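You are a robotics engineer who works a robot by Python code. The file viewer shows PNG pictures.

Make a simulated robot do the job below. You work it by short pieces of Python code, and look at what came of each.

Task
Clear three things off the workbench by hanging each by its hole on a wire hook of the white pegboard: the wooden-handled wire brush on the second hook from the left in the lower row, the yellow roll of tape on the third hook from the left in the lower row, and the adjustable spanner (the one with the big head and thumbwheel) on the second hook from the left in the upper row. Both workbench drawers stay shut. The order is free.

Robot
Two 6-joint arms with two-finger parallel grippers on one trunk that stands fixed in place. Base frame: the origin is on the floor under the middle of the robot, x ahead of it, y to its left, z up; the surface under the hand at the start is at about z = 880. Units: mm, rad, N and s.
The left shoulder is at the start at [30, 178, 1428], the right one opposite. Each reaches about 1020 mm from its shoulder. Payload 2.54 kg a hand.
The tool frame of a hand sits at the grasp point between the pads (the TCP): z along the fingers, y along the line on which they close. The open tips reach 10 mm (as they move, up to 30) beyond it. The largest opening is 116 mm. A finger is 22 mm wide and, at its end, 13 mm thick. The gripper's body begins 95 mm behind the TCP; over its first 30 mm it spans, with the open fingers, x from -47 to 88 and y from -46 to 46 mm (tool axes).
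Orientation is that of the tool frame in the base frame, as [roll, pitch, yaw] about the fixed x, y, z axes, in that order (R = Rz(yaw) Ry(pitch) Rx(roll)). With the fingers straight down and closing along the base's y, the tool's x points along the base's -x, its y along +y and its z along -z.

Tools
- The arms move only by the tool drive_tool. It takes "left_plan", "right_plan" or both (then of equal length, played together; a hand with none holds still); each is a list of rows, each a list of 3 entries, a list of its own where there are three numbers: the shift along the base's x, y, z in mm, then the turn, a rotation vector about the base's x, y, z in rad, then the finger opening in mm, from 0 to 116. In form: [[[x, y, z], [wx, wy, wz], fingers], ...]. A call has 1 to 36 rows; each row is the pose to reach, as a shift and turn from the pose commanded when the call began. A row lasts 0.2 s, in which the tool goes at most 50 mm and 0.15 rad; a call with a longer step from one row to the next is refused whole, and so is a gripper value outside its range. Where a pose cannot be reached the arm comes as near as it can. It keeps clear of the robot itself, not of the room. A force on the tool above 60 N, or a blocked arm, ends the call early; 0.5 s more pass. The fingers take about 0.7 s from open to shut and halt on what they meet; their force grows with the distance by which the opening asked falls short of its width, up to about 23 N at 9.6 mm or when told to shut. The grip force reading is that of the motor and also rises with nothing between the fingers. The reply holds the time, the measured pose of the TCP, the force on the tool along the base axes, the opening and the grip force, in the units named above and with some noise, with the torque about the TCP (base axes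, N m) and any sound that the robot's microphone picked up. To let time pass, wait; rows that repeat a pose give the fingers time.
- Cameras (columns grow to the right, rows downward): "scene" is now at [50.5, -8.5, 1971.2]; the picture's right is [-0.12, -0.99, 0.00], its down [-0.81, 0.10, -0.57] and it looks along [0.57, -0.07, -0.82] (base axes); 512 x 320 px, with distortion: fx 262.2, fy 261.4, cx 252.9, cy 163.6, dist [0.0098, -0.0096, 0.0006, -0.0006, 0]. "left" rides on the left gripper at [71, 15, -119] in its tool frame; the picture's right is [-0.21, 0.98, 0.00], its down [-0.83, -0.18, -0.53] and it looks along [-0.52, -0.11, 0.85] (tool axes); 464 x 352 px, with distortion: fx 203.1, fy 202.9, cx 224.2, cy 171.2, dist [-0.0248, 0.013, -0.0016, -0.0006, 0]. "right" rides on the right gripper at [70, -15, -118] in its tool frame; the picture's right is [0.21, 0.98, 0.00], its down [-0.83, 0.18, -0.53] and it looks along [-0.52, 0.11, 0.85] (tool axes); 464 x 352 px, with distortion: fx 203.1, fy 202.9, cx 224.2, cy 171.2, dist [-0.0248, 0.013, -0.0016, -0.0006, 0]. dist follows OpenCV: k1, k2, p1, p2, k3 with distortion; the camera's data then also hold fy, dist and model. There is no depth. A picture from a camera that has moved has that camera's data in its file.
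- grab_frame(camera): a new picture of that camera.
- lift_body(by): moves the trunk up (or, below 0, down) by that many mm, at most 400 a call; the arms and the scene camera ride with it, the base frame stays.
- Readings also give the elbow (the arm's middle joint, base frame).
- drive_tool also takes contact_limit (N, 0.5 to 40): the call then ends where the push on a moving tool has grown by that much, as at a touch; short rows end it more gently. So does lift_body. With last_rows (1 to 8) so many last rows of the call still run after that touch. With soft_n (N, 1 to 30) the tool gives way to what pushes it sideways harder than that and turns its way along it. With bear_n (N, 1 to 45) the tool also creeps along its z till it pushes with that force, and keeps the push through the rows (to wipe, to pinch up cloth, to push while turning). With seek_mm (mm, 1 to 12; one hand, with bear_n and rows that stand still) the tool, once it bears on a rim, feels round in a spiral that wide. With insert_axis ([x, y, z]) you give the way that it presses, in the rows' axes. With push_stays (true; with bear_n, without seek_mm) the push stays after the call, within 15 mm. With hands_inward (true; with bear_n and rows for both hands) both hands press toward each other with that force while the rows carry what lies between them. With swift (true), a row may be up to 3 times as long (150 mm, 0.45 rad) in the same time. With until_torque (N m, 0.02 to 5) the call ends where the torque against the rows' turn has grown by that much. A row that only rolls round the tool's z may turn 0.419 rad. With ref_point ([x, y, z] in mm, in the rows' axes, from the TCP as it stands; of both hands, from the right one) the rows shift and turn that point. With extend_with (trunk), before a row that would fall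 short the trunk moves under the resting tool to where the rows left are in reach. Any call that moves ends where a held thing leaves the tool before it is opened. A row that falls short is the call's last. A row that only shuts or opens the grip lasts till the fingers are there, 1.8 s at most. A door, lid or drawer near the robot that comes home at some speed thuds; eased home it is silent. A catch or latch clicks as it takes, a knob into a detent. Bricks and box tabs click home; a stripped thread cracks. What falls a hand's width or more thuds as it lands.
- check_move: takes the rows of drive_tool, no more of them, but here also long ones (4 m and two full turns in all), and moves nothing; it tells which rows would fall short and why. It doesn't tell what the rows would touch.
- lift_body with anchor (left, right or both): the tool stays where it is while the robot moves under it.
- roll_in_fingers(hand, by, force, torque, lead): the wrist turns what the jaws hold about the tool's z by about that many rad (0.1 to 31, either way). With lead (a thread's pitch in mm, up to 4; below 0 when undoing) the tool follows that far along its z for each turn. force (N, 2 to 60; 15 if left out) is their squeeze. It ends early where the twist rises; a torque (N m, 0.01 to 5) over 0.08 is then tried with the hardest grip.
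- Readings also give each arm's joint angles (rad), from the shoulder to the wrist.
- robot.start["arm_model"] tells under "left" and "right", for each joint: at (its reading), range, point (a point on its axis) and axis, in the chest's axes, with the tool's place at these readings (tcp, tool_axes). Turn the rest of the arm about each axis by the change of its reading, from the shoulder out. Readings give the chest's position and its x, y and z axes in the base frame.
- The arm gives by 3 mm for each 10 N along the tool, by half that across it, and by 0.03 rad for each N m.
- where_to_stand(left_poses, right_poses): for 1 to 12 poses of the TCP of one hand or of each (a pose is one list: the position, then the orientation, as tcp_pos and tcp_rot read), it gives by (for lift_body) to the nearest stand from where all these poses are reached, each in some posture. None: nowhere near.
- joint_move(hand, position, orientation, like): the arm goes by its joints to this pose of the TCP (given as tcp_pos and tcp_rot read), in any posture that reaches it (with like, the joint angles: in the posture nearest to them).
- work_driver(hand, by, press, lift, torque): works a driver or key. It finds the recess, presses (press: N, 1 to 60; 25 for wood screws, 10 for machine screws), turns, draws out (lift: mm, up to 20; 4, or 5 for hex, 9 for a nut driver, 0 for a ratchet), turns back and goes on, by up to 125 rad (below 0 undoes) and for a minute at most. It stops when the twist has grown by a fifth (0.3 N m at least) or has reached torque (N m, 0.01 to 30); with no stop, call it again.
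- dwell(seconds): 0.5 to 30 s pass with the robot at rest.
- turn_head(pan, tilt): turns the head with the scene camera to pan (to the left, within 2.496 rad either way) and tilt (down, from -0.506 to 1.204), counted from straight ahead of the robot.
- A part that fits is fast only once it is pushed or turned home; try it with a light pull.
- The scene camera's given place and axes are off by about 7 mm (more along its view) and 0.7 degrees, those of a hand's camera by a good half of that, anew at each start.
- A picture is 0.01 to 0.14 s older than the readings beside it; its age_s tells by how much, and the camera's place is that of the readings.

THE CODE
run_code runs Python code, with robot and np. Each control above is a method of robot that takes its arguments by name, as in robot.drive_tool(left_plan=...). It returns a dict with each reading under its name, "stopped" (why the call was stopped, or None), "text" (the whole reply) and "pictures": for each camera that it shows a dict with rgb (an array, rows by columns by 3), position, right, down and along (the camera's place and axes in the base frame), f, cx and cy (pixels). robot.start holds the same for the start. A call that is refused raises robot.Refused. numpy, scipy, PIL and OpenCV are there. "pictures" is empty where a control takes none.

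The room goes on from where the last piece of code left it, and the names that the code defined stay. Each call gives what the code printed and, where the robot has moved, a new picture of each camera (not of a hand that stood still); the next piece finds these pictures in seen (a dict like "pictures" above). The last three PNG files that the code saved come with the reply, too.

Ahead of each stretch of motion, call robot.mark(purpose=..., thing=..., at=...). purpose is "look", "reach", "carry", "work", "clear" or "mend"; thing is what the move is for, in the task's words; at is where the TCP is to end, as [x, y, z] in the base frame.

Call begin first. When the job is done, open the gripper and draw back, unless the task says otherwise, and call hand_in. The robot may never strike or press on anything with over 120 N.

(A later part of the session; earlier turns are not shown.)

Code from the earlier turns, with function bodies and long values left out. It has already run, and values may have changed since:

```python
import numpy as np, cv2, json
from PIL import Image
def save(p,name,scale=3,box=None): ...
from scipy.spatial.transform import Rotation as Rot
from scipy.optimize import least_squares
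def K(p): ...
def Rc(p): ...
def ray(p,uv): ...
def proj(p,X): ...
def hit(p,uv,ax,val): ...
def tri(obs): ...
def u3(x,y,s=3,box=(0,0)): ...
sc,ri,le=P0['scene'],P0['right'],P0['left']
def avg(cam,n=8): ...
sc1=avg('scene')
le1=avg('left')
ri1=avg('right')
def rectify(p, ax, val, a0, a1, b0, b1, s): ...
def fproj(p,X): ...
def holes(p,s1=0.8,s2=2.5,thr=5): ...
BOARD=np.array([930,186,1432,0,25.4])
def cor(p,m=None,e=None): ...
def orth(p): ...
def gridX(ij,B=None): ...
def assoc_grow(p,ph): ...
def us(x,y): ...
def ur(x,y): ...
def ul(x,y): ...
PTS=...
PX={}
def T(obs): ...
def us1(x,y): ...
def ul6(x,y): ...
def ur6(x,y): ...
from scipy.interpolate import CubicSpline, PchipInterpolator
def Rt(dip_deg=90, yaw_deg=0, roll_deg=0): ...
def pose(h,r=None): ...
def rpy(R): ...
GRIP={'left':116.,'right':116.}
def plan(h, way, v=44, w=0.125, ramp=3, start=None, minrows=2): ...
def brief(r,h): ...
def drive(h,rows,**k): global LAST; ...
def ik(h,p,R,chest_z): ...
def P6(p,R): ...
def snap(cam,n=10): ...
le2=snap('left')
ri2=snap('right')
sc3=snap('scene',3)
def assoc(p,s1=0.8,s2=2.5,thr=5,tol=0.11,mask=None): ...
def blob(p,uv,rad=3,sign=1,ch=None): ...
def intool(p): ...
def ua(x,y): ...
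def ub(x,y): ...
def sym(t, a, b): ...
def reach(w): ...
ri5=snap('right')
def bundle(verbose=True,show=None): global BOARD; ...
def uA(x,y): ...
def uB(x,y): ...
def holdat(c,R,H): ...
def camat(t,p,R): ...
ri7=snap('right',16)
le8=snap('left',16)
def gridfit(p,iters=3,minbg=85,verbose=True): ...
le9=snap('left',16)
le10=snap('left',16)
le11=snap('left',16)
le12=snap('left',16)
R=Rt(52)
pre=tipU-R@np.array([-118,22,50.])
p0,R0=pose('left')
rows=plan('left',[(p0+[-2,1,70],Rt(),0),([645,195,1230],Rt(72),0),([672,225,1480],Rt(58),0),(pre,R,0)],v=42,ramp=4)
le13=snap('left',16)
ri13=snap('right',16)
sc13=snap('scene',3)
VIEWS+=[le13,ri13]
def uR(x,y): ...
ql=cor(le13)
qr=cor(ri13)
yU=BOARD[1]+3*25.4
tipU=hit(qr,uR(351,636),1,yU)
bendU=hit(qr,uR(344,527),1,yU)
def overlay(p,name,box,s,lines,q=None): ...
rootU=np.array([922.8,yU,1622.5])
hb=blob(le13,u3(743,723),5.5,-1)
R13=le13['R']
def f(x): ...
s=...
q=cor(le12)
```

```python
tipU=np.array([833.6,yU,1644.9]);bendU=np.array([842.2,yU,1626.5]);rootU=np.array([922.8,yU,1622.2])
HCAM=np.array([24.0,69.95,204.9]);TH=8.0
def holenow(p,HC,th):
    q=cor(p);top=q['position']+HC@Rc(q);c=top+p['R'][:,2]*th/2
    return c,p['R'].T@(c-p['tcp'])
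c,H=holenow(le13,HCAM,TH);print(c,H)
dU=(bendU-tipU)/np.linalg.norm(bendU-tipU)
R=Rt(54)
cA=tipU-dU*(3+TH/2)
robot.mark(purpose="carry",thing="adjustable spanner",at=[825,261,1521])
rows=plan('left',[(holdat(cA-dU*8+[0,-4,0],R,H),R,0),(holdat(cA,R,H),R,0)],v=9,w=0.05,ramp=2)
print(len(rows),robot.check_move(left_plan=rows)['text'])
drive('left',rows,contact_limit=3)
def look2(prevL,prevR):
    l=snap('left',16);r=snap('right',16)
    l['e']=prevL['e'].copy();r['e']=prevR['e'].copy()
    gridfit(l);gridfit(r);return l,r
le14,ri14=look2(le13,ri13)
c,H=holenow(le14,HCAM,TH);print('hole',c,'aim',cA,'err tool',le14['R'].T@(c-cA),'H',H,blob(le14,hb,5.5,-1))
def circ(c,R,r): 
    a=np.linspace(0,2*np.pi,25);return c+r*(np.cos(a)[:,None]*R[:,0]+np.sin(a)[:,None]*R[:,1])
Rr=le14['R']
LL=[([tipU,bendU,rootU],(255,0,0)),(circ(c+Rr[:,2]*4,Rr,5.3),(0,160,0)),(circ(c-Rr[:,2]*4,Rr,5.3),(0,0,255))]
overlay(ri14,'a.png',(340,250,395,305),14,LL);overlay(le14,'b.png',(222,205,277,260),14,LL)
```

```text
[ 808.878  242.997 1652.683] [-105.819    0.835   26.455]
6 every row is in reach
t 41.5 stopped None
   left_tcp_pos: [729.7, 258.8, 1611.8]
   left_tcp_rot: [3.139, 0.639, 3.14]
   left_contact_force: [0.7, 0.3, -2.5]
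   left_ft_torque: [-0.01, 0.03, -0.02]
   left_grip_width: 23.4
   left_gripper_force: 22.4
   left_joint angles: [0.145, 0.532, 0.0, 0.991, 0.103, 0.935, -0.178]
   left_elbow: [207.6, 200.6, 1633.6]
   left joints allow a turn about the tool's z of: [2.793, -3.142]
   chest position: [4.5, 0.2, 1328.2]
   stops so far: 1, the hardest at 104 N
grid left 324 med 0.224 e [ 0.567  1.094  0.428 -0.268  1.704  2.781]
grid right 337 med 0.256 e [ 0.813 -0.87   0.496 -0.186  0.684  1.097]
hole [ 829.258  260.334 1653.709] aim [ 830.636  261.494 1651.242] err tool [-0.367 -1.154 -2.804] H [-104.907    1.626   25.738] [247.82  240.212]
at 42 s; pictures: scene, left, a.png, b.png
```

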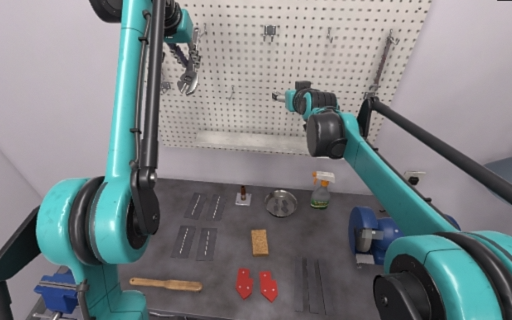

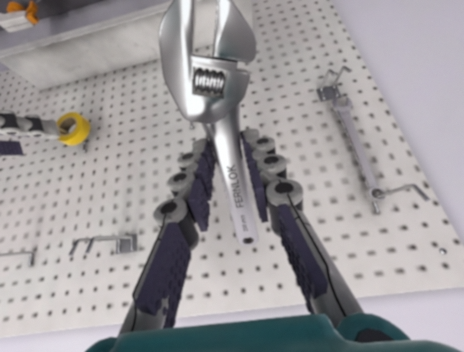

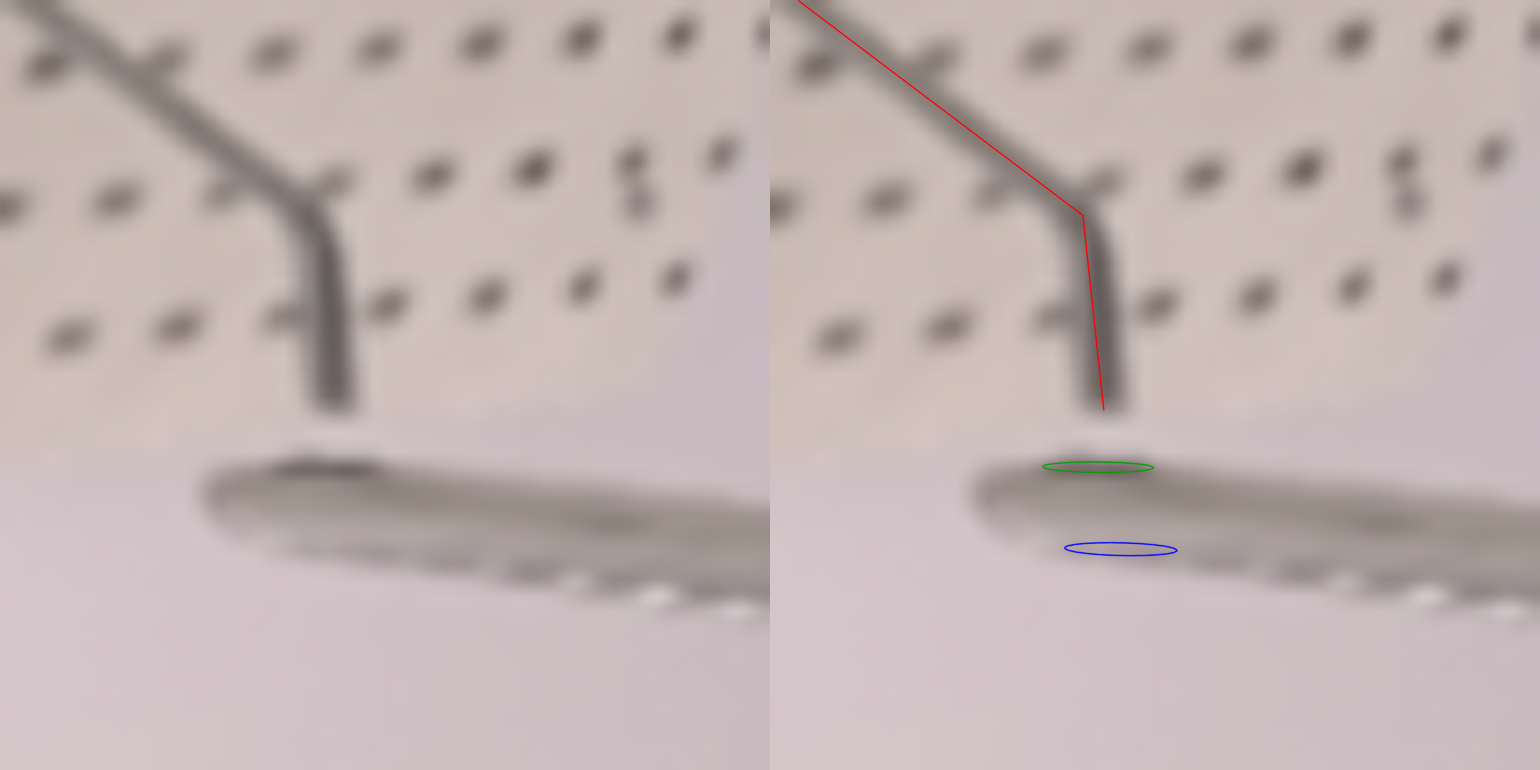

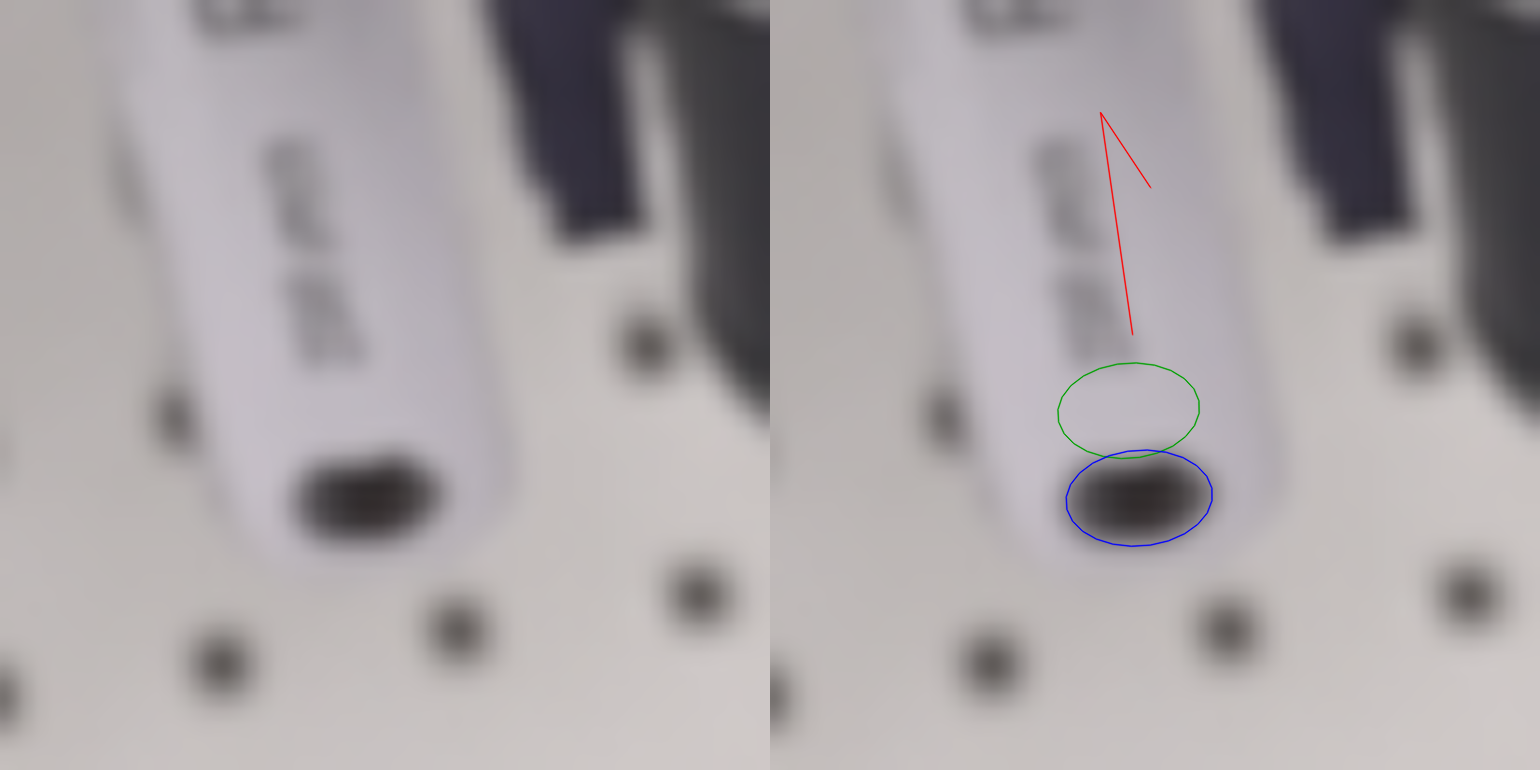

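```python
def wirepts(tip,bend,root):
    a=np.linspace(0,1,80)[:,None];b=np.linspace(0,1,300)[:,None]
    return np.r_[tip+(bend-tip)*a,bend+(root-bend)*b]
def clear(c,dip,Wp,D,t,r=2.):
    R=Rt(dip);L=(Wp-c)@R
    dz=np.maximum(np.abs(L[:,2])-t/2,0);out=[]
    for sg in (1,-1):
        dx=D/2-sg*L[:,0]
        d=np.where(dx>0,np.hypot(dx,dz),np.where(dz>0,dz,dx))
        out.append(d.min()-r)
    return np.array(out)   # [lower wall, upper wall]
def best(c,dip,Wp,D,t):
    x=Rt(dip)[:,0];o=np.linspace(-6,6,121)
    v=[clear(c+x*k,dip,Wp,D,t).min() for k in o];i=int(np.argmax(v));return c+x*o[i],v[i]
WU=wirepts(tipU,bendU,rootU);mU=(rootU-bendU)/np.linalg.norm(rootU-bendU)
pathU=[]
for s,d in ((-20,54),(-14,54),(-9,53),(-6,50),(-3,44),(0,35),(3,27),(7,20),(14,14),(24,10)):
    c0=bendU+(dU*s if s<0 else mU*s);cc,v=best(c0,d,WU,10.3,8);pathU.append((cc,d));print(s,d,cc,round(v,2))
way=[(holdat(cc,Rt(d),H),Rt(d),0) for cc,d in [(tipU-dU*6,54)]+pathU[:3]]
rows=plan('left',way,v=3.5,w=0.05,ramp=2)
print(len(rows))
drive('left',rows,contact_limit=3)
le15,ri15=look2(le14,ri14)
def report(l,r,aim,HC,th,hook,boxR,boxL,rad=5.3,s=14):
    c,H=holenow(l,HC,th);Rr=l['R']
    print('hole',c,'aim',aim,'err tool',Rr.T@(c-aim),'H',H)
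    LL=[(hook,(255,0,0)),(circ(c+Rr[:,2]*th/2,Rr,rad),(0,160,0)),(circ(c-Rr[:,2]*th/2,Rr,rad),(0,0,255))]
    overlay(r,'a.png',boxR,s,LL);overlay(l,'b.png',boxL,s,LL)
    return c,H
c,H=report(le15,ri15,pathU[2][0],HCAM,TH,[tipU,bendU,rootU],(340,245,395,300),(222,210,277,265))
```

```text
-20 54 [ 833.408  261.494 1644.384] 2.69
-14 54 [ 836.272  261.494 1639.183] 2.3
-9 53 [ 838.389  261.494 1634.653] 2.21
-6 50 [ 839.659  261.494 1631.936] 1.94
-3 44 [ 841.208  261.494 1629.506] 1.68
0 35 [ 843.118  261.494 1627.811] 1.55
3 27 [ 845.377  261.494 1626.697] 1.45
7 20 [ 849.19   261.494 1626.127] 1.76
14 14 [ 856.18   261.494 1625.754] 2.3
24 10 [ 866.166  261.494 1625.221] 2.63
8
t 43.5 stopped None
   left_tcp_pos: [737.2, 260.7, 1591.9]
   left_tcp_rot: [3.14, 0.636, -3.139]
   left_contact_force: [-0.2, -0.3, -2.7]
   left_ft_torque: [0.03, 0.04, 0.0]
   left_grip_width: 23.4
   left_gripper_force: 22.8
   left_joint angles: [0.145, 0.522, 0.0, 1.068, 0.105, 0.939, -0.178]
   left_elbow: [203.2, 203.9, 1633.9]
   left joints allow a turn about the tool's z of: [2.793, -3.142]
   chest position: [4.5, 0.1, 1328.2]
   stops so far: 1, the hardest at 104 N
grid left 314 med 0.236 e [ 0.42   0.48   0.911  1.179  0.665 -0.578]
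grid right 335 med 0.266 e [ 0.77  -0.867  0.475 -0.175  0.665  1.109]
hole [ 837.93   261.86  1633.263] aim [ 838.389  261.494 1634.653] err tool [1.195 0.366 0.847] H [-105.606    0.856   26.559]
at 43 s; pictures: scene, left, a.png, b.png
```

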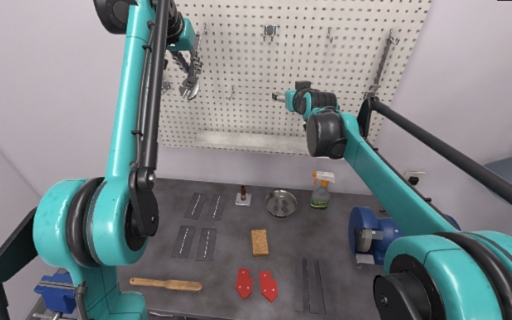

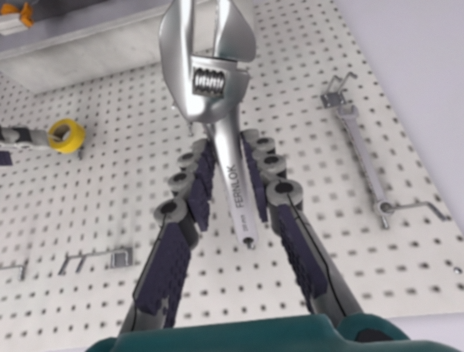

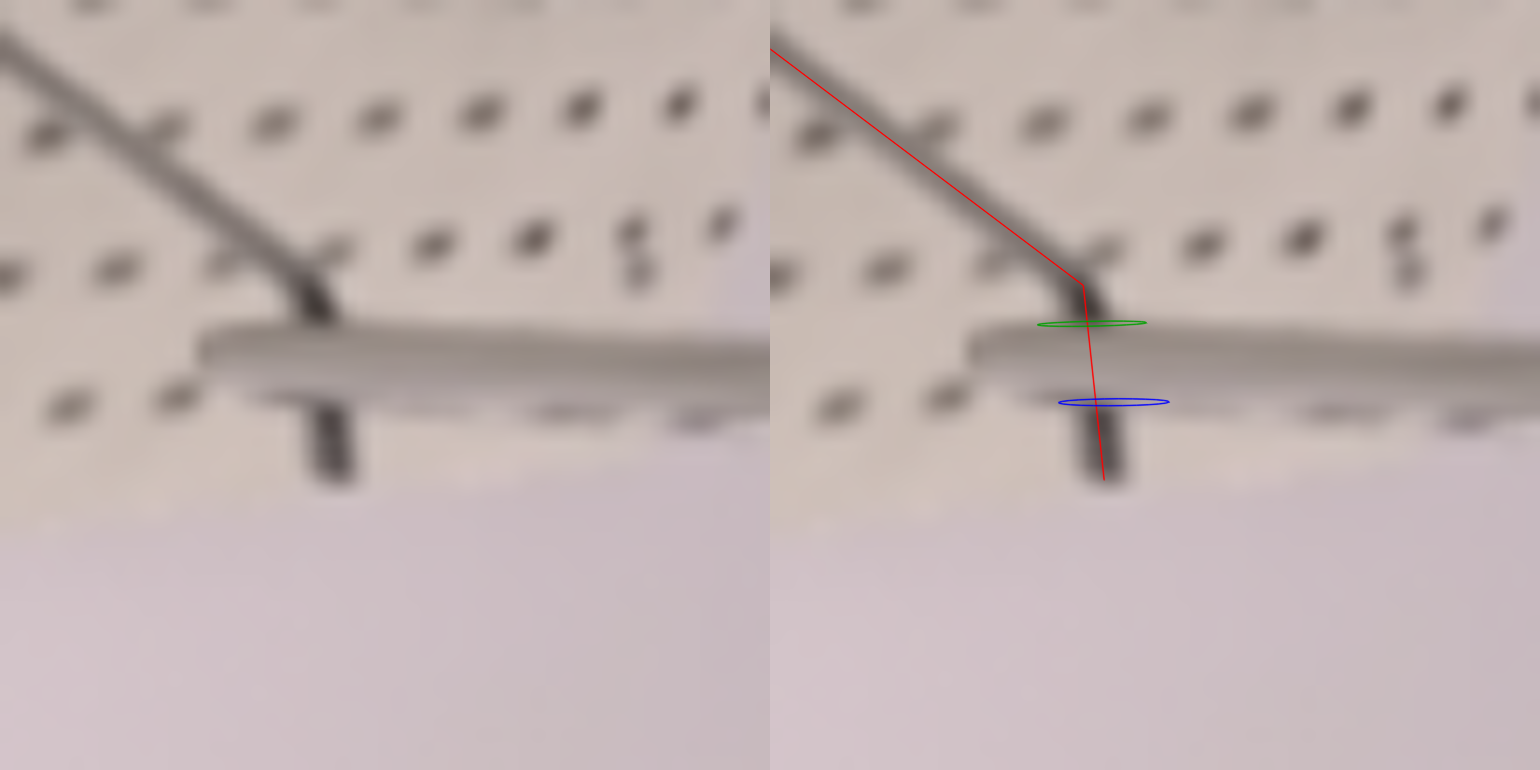

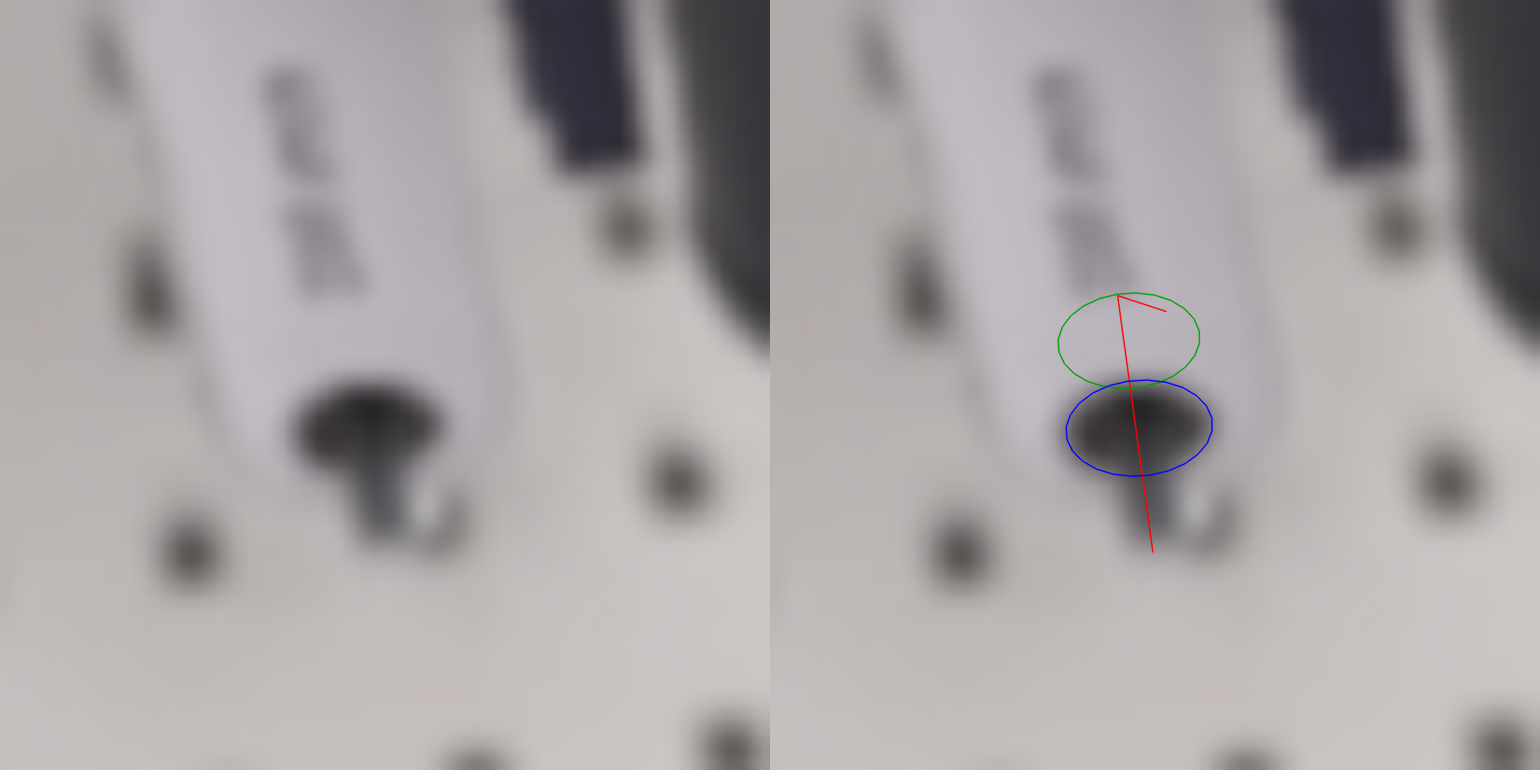

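```python
def dense(path,H,grip,n=3):
    C=np.array([np.r_[c,d] for c,d in path]);k=np.arange(len(C));F=PchipInterpolator(k,C)
    return [(holdat(x[:3],Rt(x[3]),H),Rt(x[3]),grip) for x in F(np.linspace(0,k[-1],n*k[-1]+1))]
H=np.array([-105.5,1.0,26.4])
endU=bendU+mU*30+[0,0,-1.5]
way=dense(pathU[3:-1]+[(endU,8)],H,0)
robot.mark(purpose="carry",thing="adjustable spanner",at=way[-1][0].tolist())
rows=plan('left',way,v=5,w=0.05,ramp=2)
print(len(rows),robot.check_move(left_plan=rows)['text'])
drive('left',rows,contact_limit=6)
le16,ri16=look2(le15,ri15)
c,H=report(le16,ri16,endU,HCAM,TH,[tipU,bendU,rootU],(325,230,380,285),(222,215,277,270))
save(le16,'c.png',3)
```

```text
26 every row is in reach
t 49.1 stopped None
   left_tcp_pos: [832.9, 260.3, 1523.2]
   left_tcp_rot: [3.133, 1.435, 3.127]
   left_contact_force: [-0.3, 0.2, 0.5]
   left_ft_torque: [-0.01, -0.02, -0.03]
   left_grip_width: 23.4
   left_gripper_force: 22.6
   left_joint angles: [0.147, 0.428, 0.0, 1.855, 0.848, 0.201, -0.86]
   left_elbow: [175.5, 199.7, 1649.3]
   left joints allow a turn about the tool's z of: [2.094, -3.84]
   chest position: [4.4, 0.1, 1328.2]
   stops so far: 1, the hardest at 104 N
grid left 139 med 0.347 e [ 0.543  0.242  2.864 -1.146  2.139  1.068]
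grid right 305 med 0.274 e [ 0.813 -0.795  0.524 -0.205  0.638  1.066]
hole [ 873.163  260.439 1622.441] aim [ 872.157  261.494 1623.402] err tool [ 0.814 -1.05   1.133] H [-103.777    0.499   26.456]
at 49 s; pictures: scene, left, a.png, b.png, c.png
```

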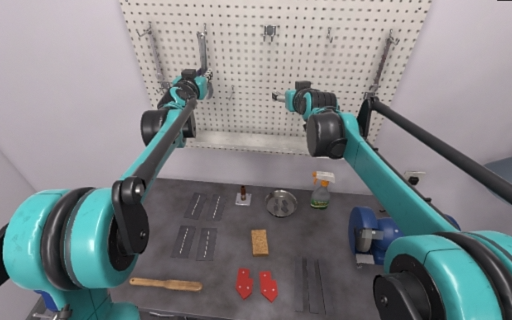

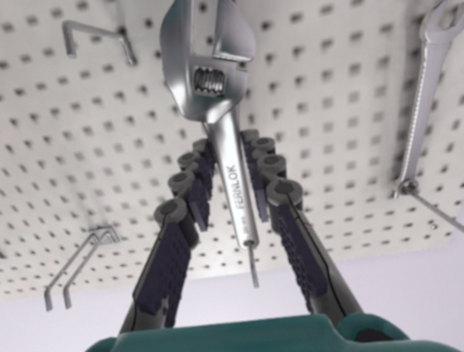

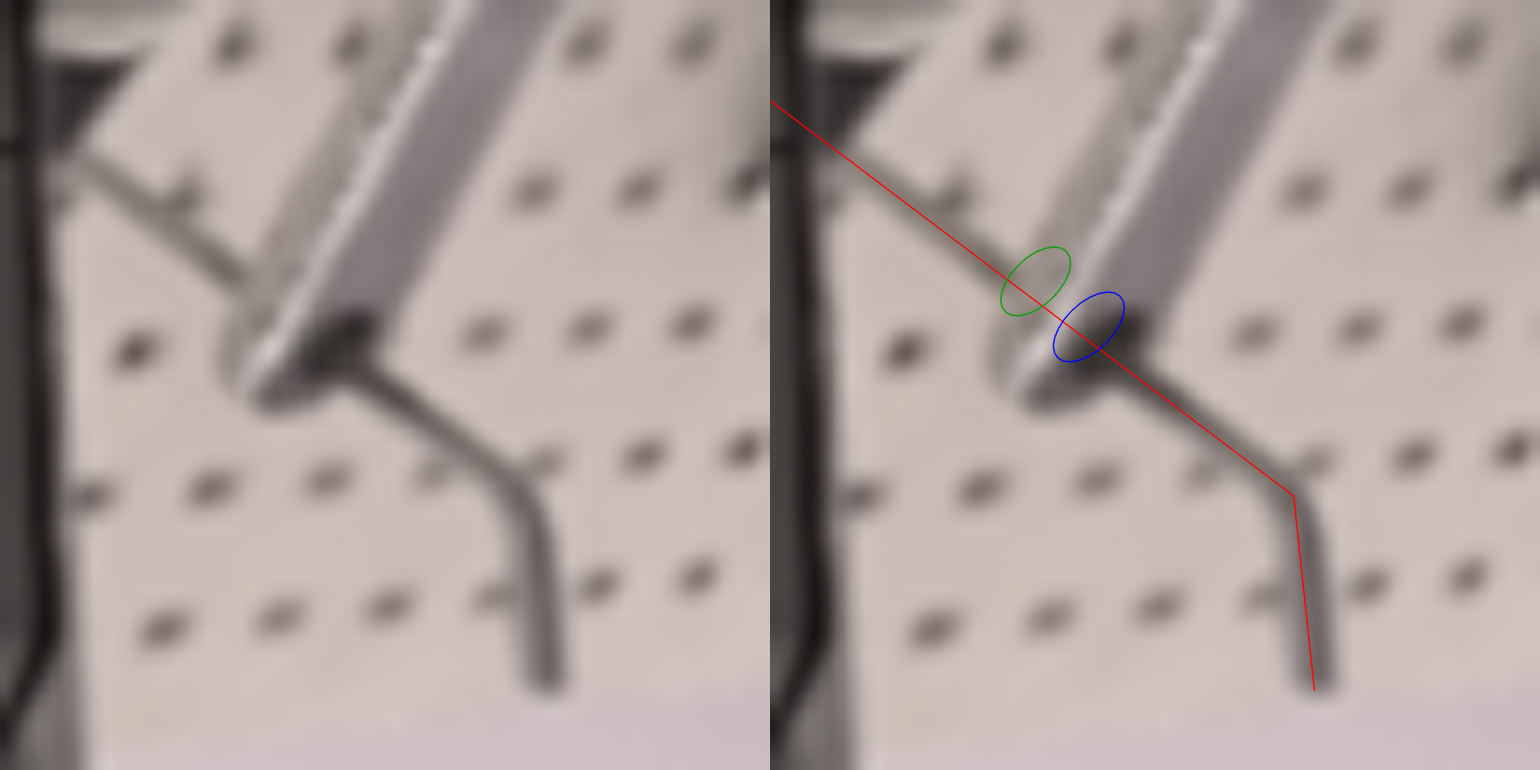

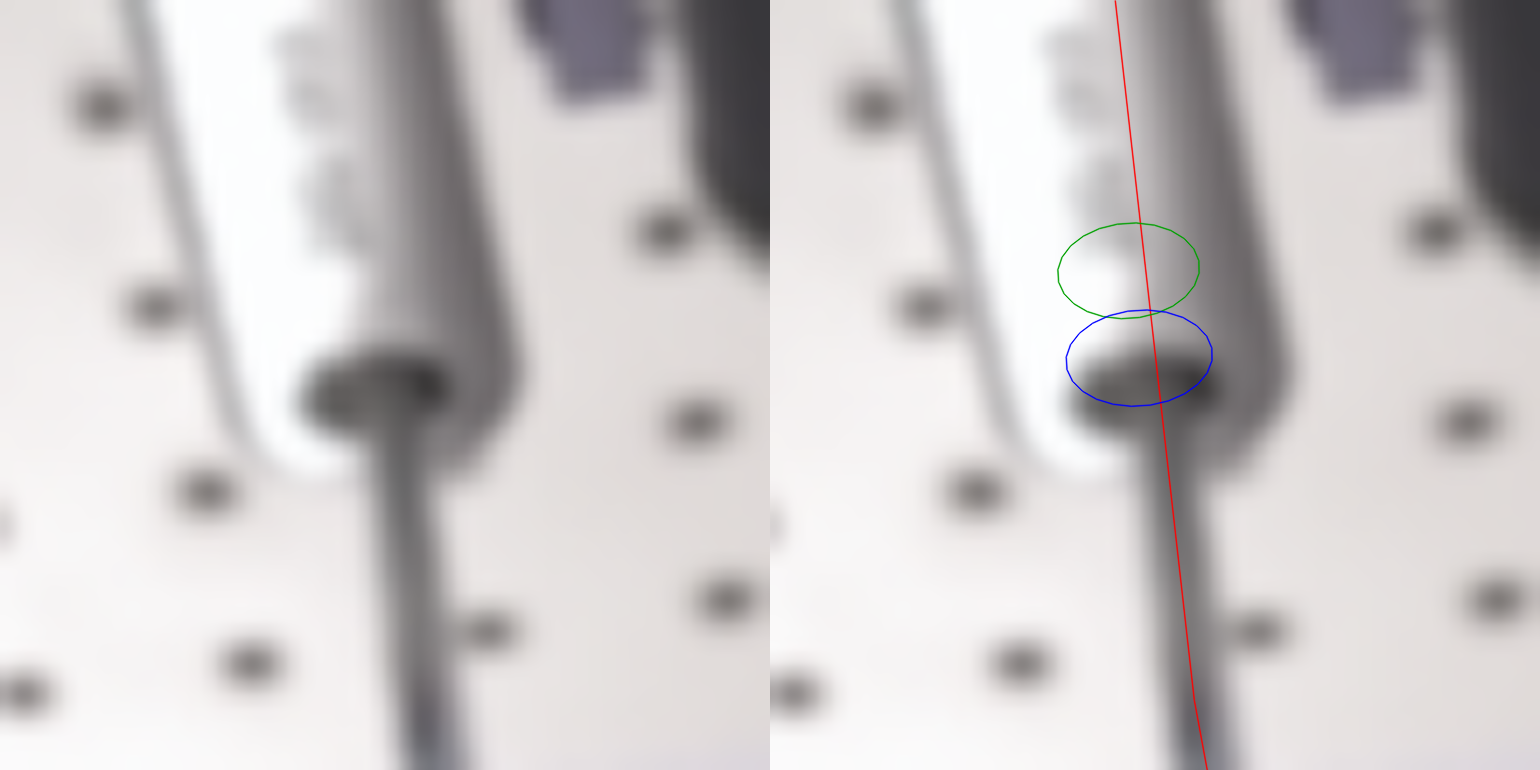

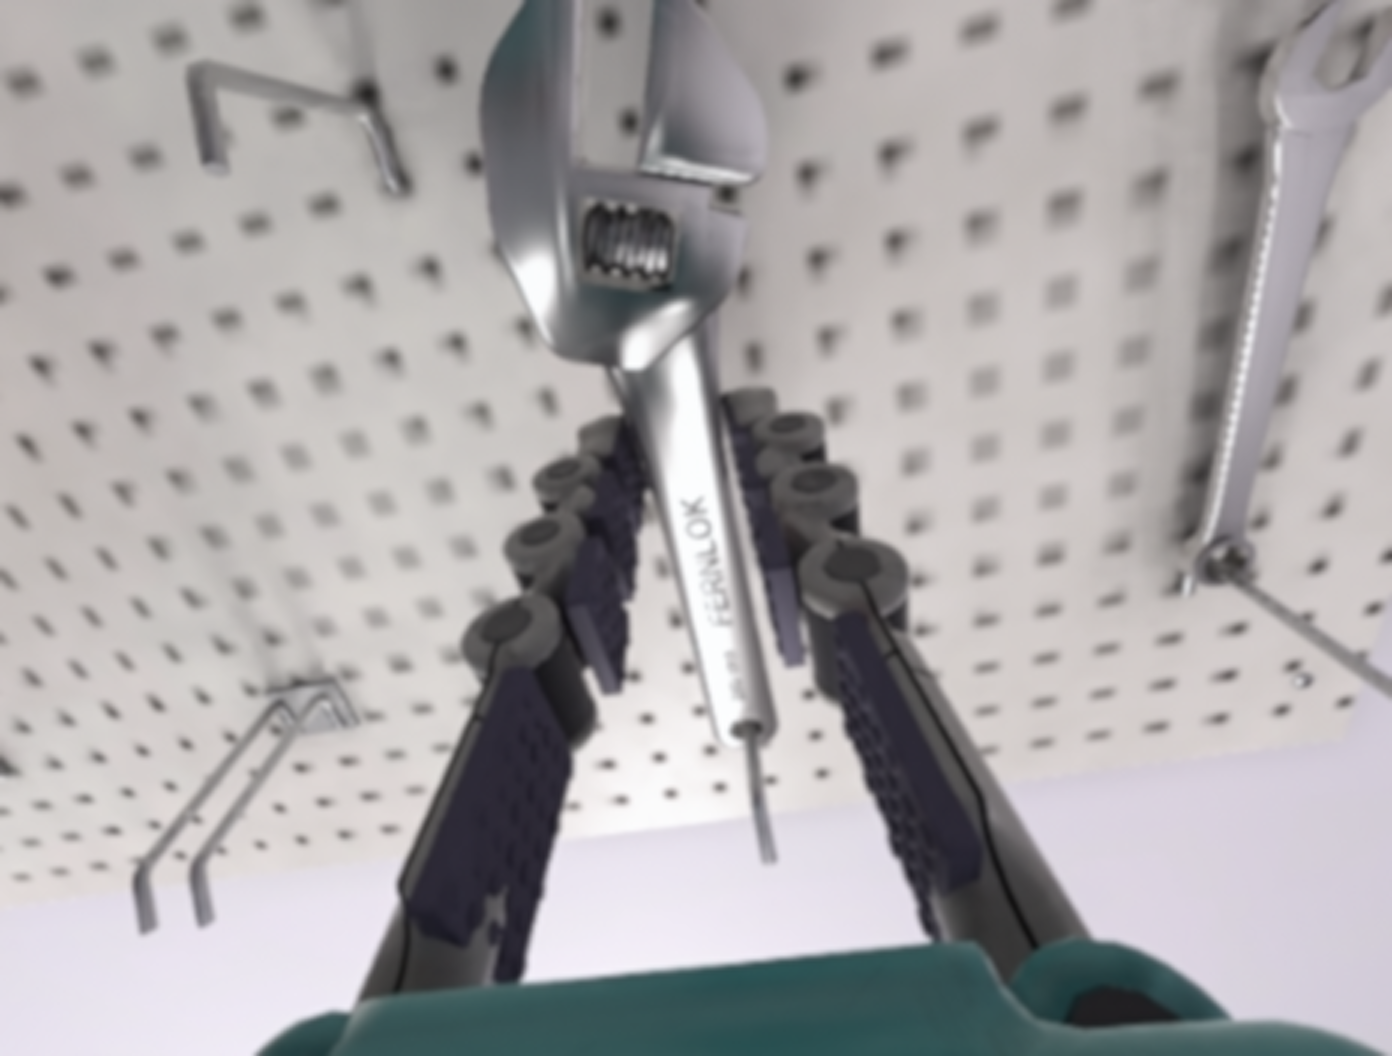

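```python
robot.mark(purpose="clear",thing="adjustable spanner",at=[735,266,1520])
p0,R0=pose('left')
rows=[[[0,0,0],[0,0,0],50]]
GRIP['left']=50
rows+=plan('left',[(p0+[-45,0,4],Rt(11),50),([735,266,1520],Rt(22),50)],v=26,w=0.07,ramp=2)
print(len(rows),robot.check_move(left_plan=rows)['text'])
drive('left',rows)
le17,ri17=look2(le16,ri16)
save(le17,'a.png',3);save(ri17,'b.png',3)
```

```text
7 every row is in reach
t 51.5 stopped None
   left_tcp_pos: [735.8, 265.8, 1518.9]
   left_tcp_rot: [3.14, 1.191, -3.141]
   left_contact_force: [-0.3, -0.6, -0.5]
   left_ft_torque: [-0.01, 0.02, 0.03]
   left_grip_width: 49.9
   left_gripper_force: 0.0
   left_joint angles: [0.18, 0.171, 0.0, 1.768, 0.417, 0.415, -0.452]
   left_elbow: [87.5, 190.7, 1676.3]
   left joints allow a turn about the tool's z of: [2.443, -3.491]
   chest position: [3.9, 0.6, 1327.0]
   stops so far: 1, the hardest at 104 N
grid left 276 med 0.306 e [ 0.602  1.12   2.628  1.406  1.181 -0.311]
grid right 310 med 0.267 e [ 0.76  -0.777  0.433 -0.29   0.654  1.029]
at 52 s; pictures: scene, left, a.png, b.png
```

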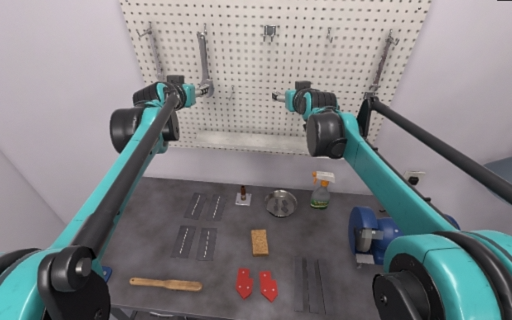

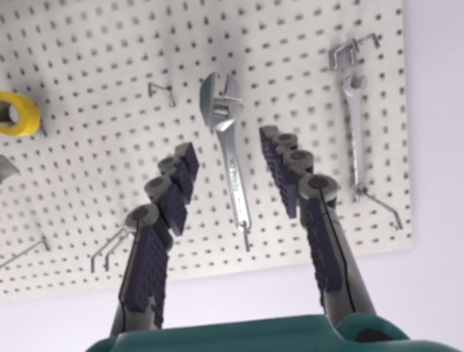

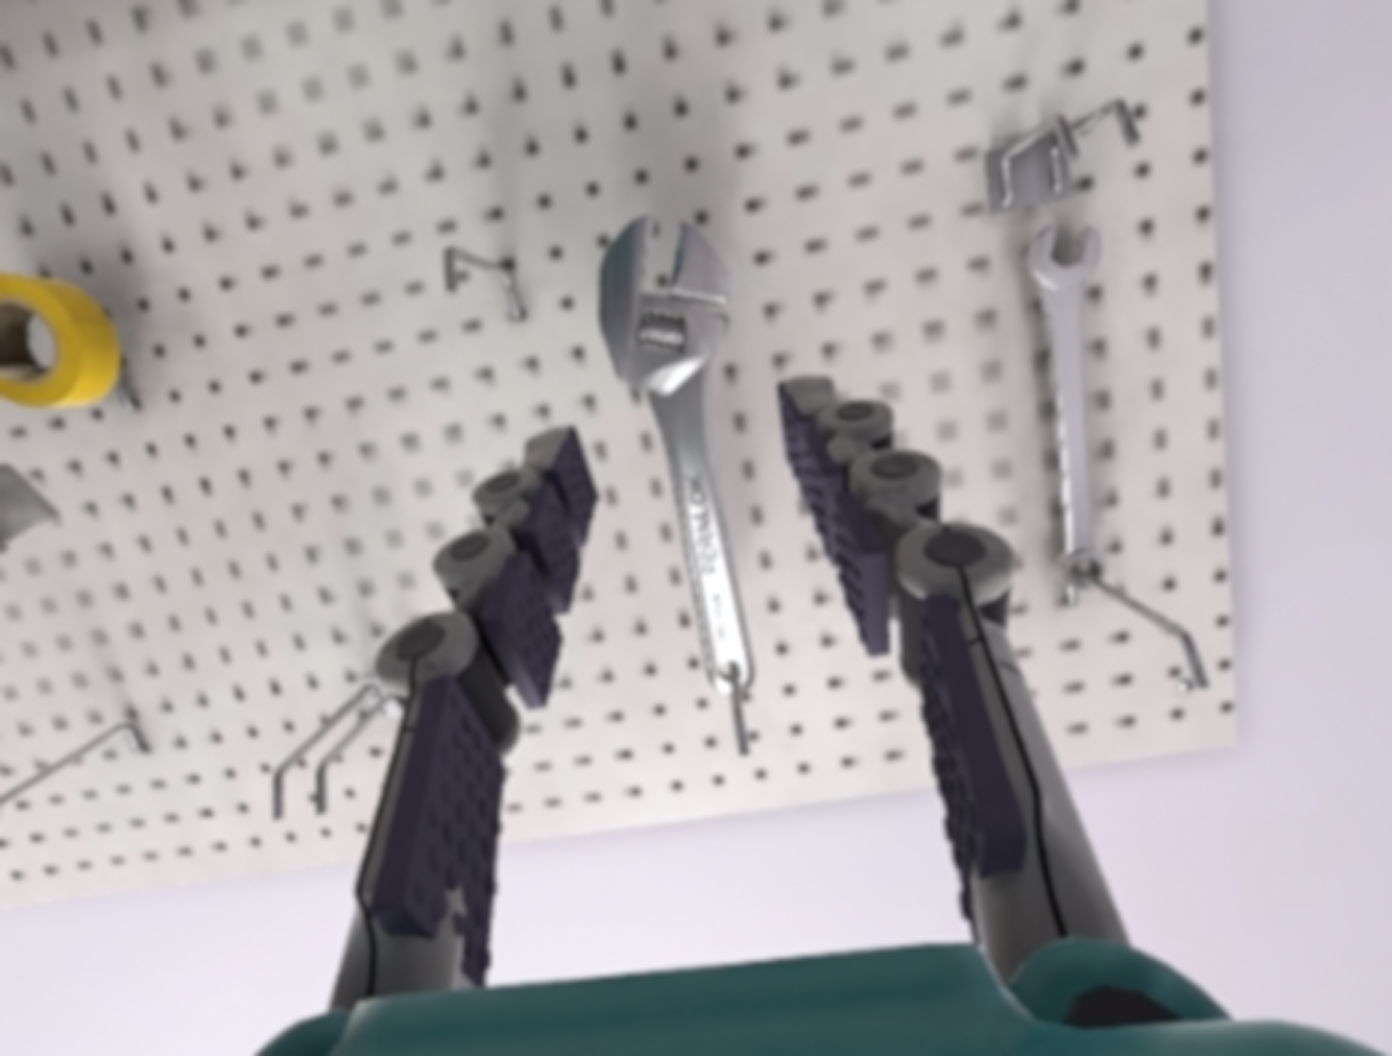

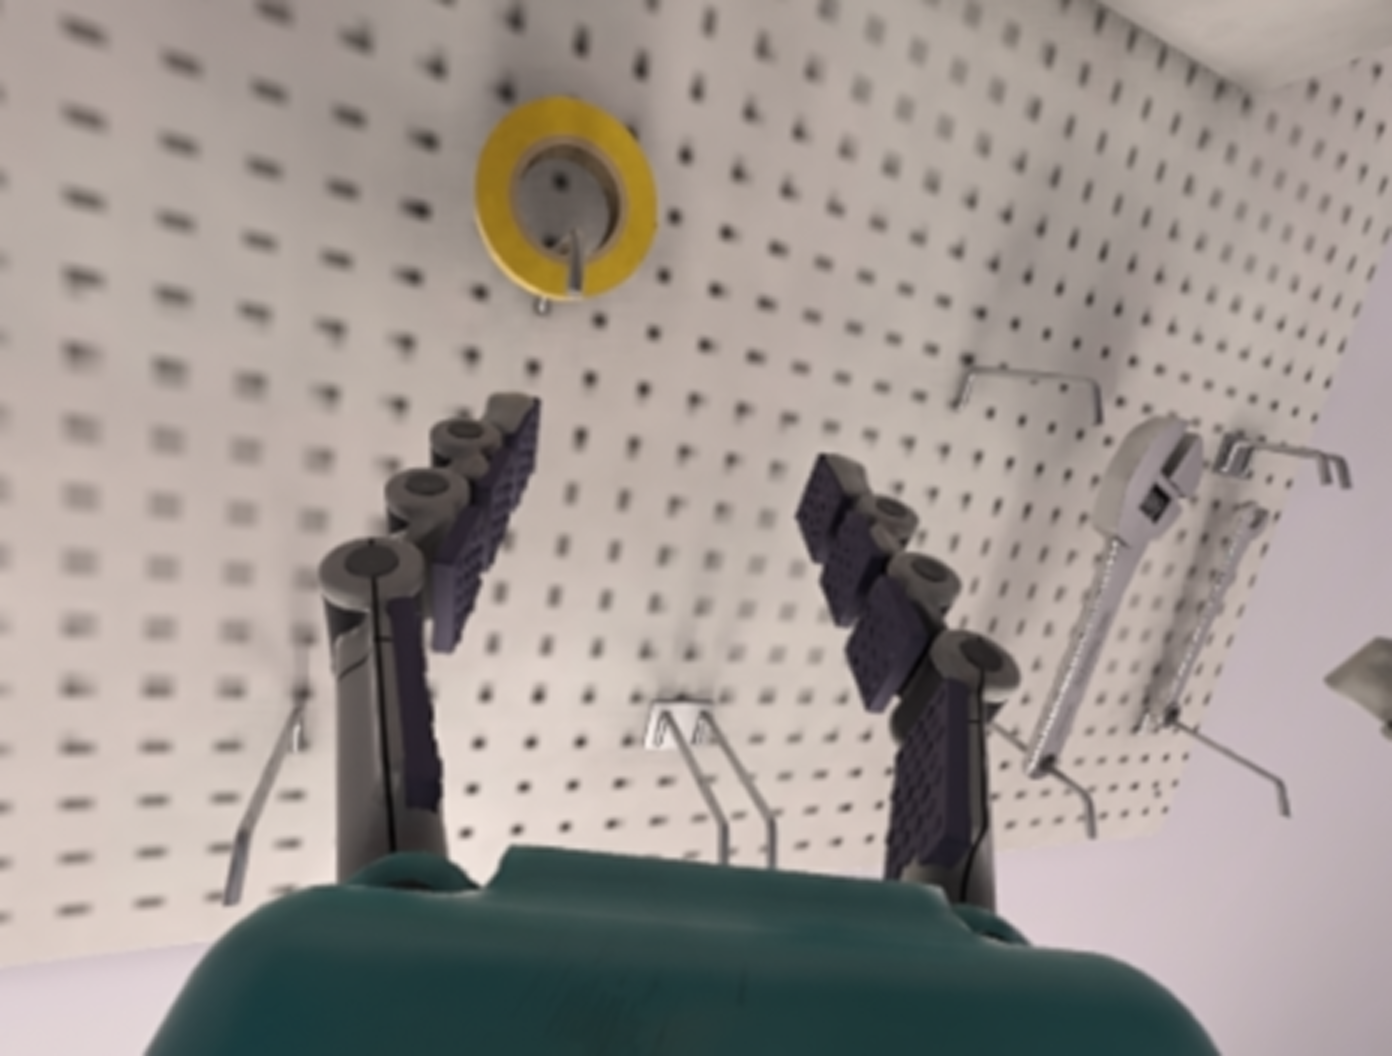

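```python
sc17=snap('scene',3);gridfit(sc17)
PTS['brushhole']=[(sc,us(118,697)),(ri1,ur(1249,373)),(le1,ul(1173,175))]
X=T(PTS['brushhole'])[0];print(X,fproj(cor(sc17),X),blob(sc17,fproj(cor(sc17),X),2.2,-1,0),blob(sc3,fproj(cor(sc3),X),2.2,-1,0))
print('end',T([(sc,us(652,618)),(ri1,ur(823,289)),(le1,ul(622,338))]))
y2=BOARD[1]
print('tip',T([(ri5,uA(760,440)),(le16,u3(215,168)),(le17,u3(450,290)),(ri17,u3(1099,422))]))
print('bend',T([(ri5,uA(722,266)),(le16,u3(201,70)),(le17,u3(451,251)),(ri17,u3(1094,383))]))
print('shelf corner R',T([(le13,u3(15,178)),(ri2,ub(395,628)),(sc3,u3(995,464))]))
print('shelf corner R top',T([(le13,u3(12,192)),(ri2,ub(388,650)),(sc3,u3(997,455))]))
tip2=np.array([843.3,y2,1441.2]);bend2=np.array([851.8,y2,1422.9]);root2=np.array([922.8,y2,1418.8])
LL=[([tip2,bend2,root2],(255,0,0))]
overlay(ri17,'a.png',(315,105,375,155),13,LL);overlay(le16,'b.png',(55,10,145,75),8,LL)
ys=np.linspace(-217,342,30)
def yl(x,z): return np.c_[0*ys+x,ys,0*ys+z]
overlay(le13,'c.png',(0,0,160,110),5,[(yl(827,1232),(255,0,0)),(yl(827,1222),(0,0,255)),(yl(927,1226),(0,160,0))])
```

```text
grid scene 384 med 0.138 e [ 0.042 -0.466  0.048 -0.33   0.079  0.484]
[404.846 494.851 919.948] [132.758 279.911] [131.699 278.187] [132.417 279.644]
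end (array([412.312, 238.906, 914.062]), [array([-0.2, -0. ]), array([-0. , -0.2]), array([-0.1,  0.2])])
tip (array([ 843.608,  185.552, 1440.559]), [array([ 0.5, -0.2]), array([-0.7, -1.2]), array([0.1, 0.5]), array([-0.4,  0.3])])
bend (array([ 852.027,  186.349, 1423.442]), [array([0.4, 0.5]), array([ 0.1, -0.4]), array([-0.2, -0.3]), array([-0.5, -0.1])])
shelf corner R (array([ 829.115, -200.068, 1226.848]), [array([-0.1, -0.3]), array([-0.1,  0.3]), array([0. , 0.1])])
shelf corner R top (array([ 830.415, -199.851, 1241.128]), [array([0.1, 0.6]), array([ 0.2, -0.2]), array([0. , 0.1])])
at 52 s; pictures: a.png, b.png, c.png
```

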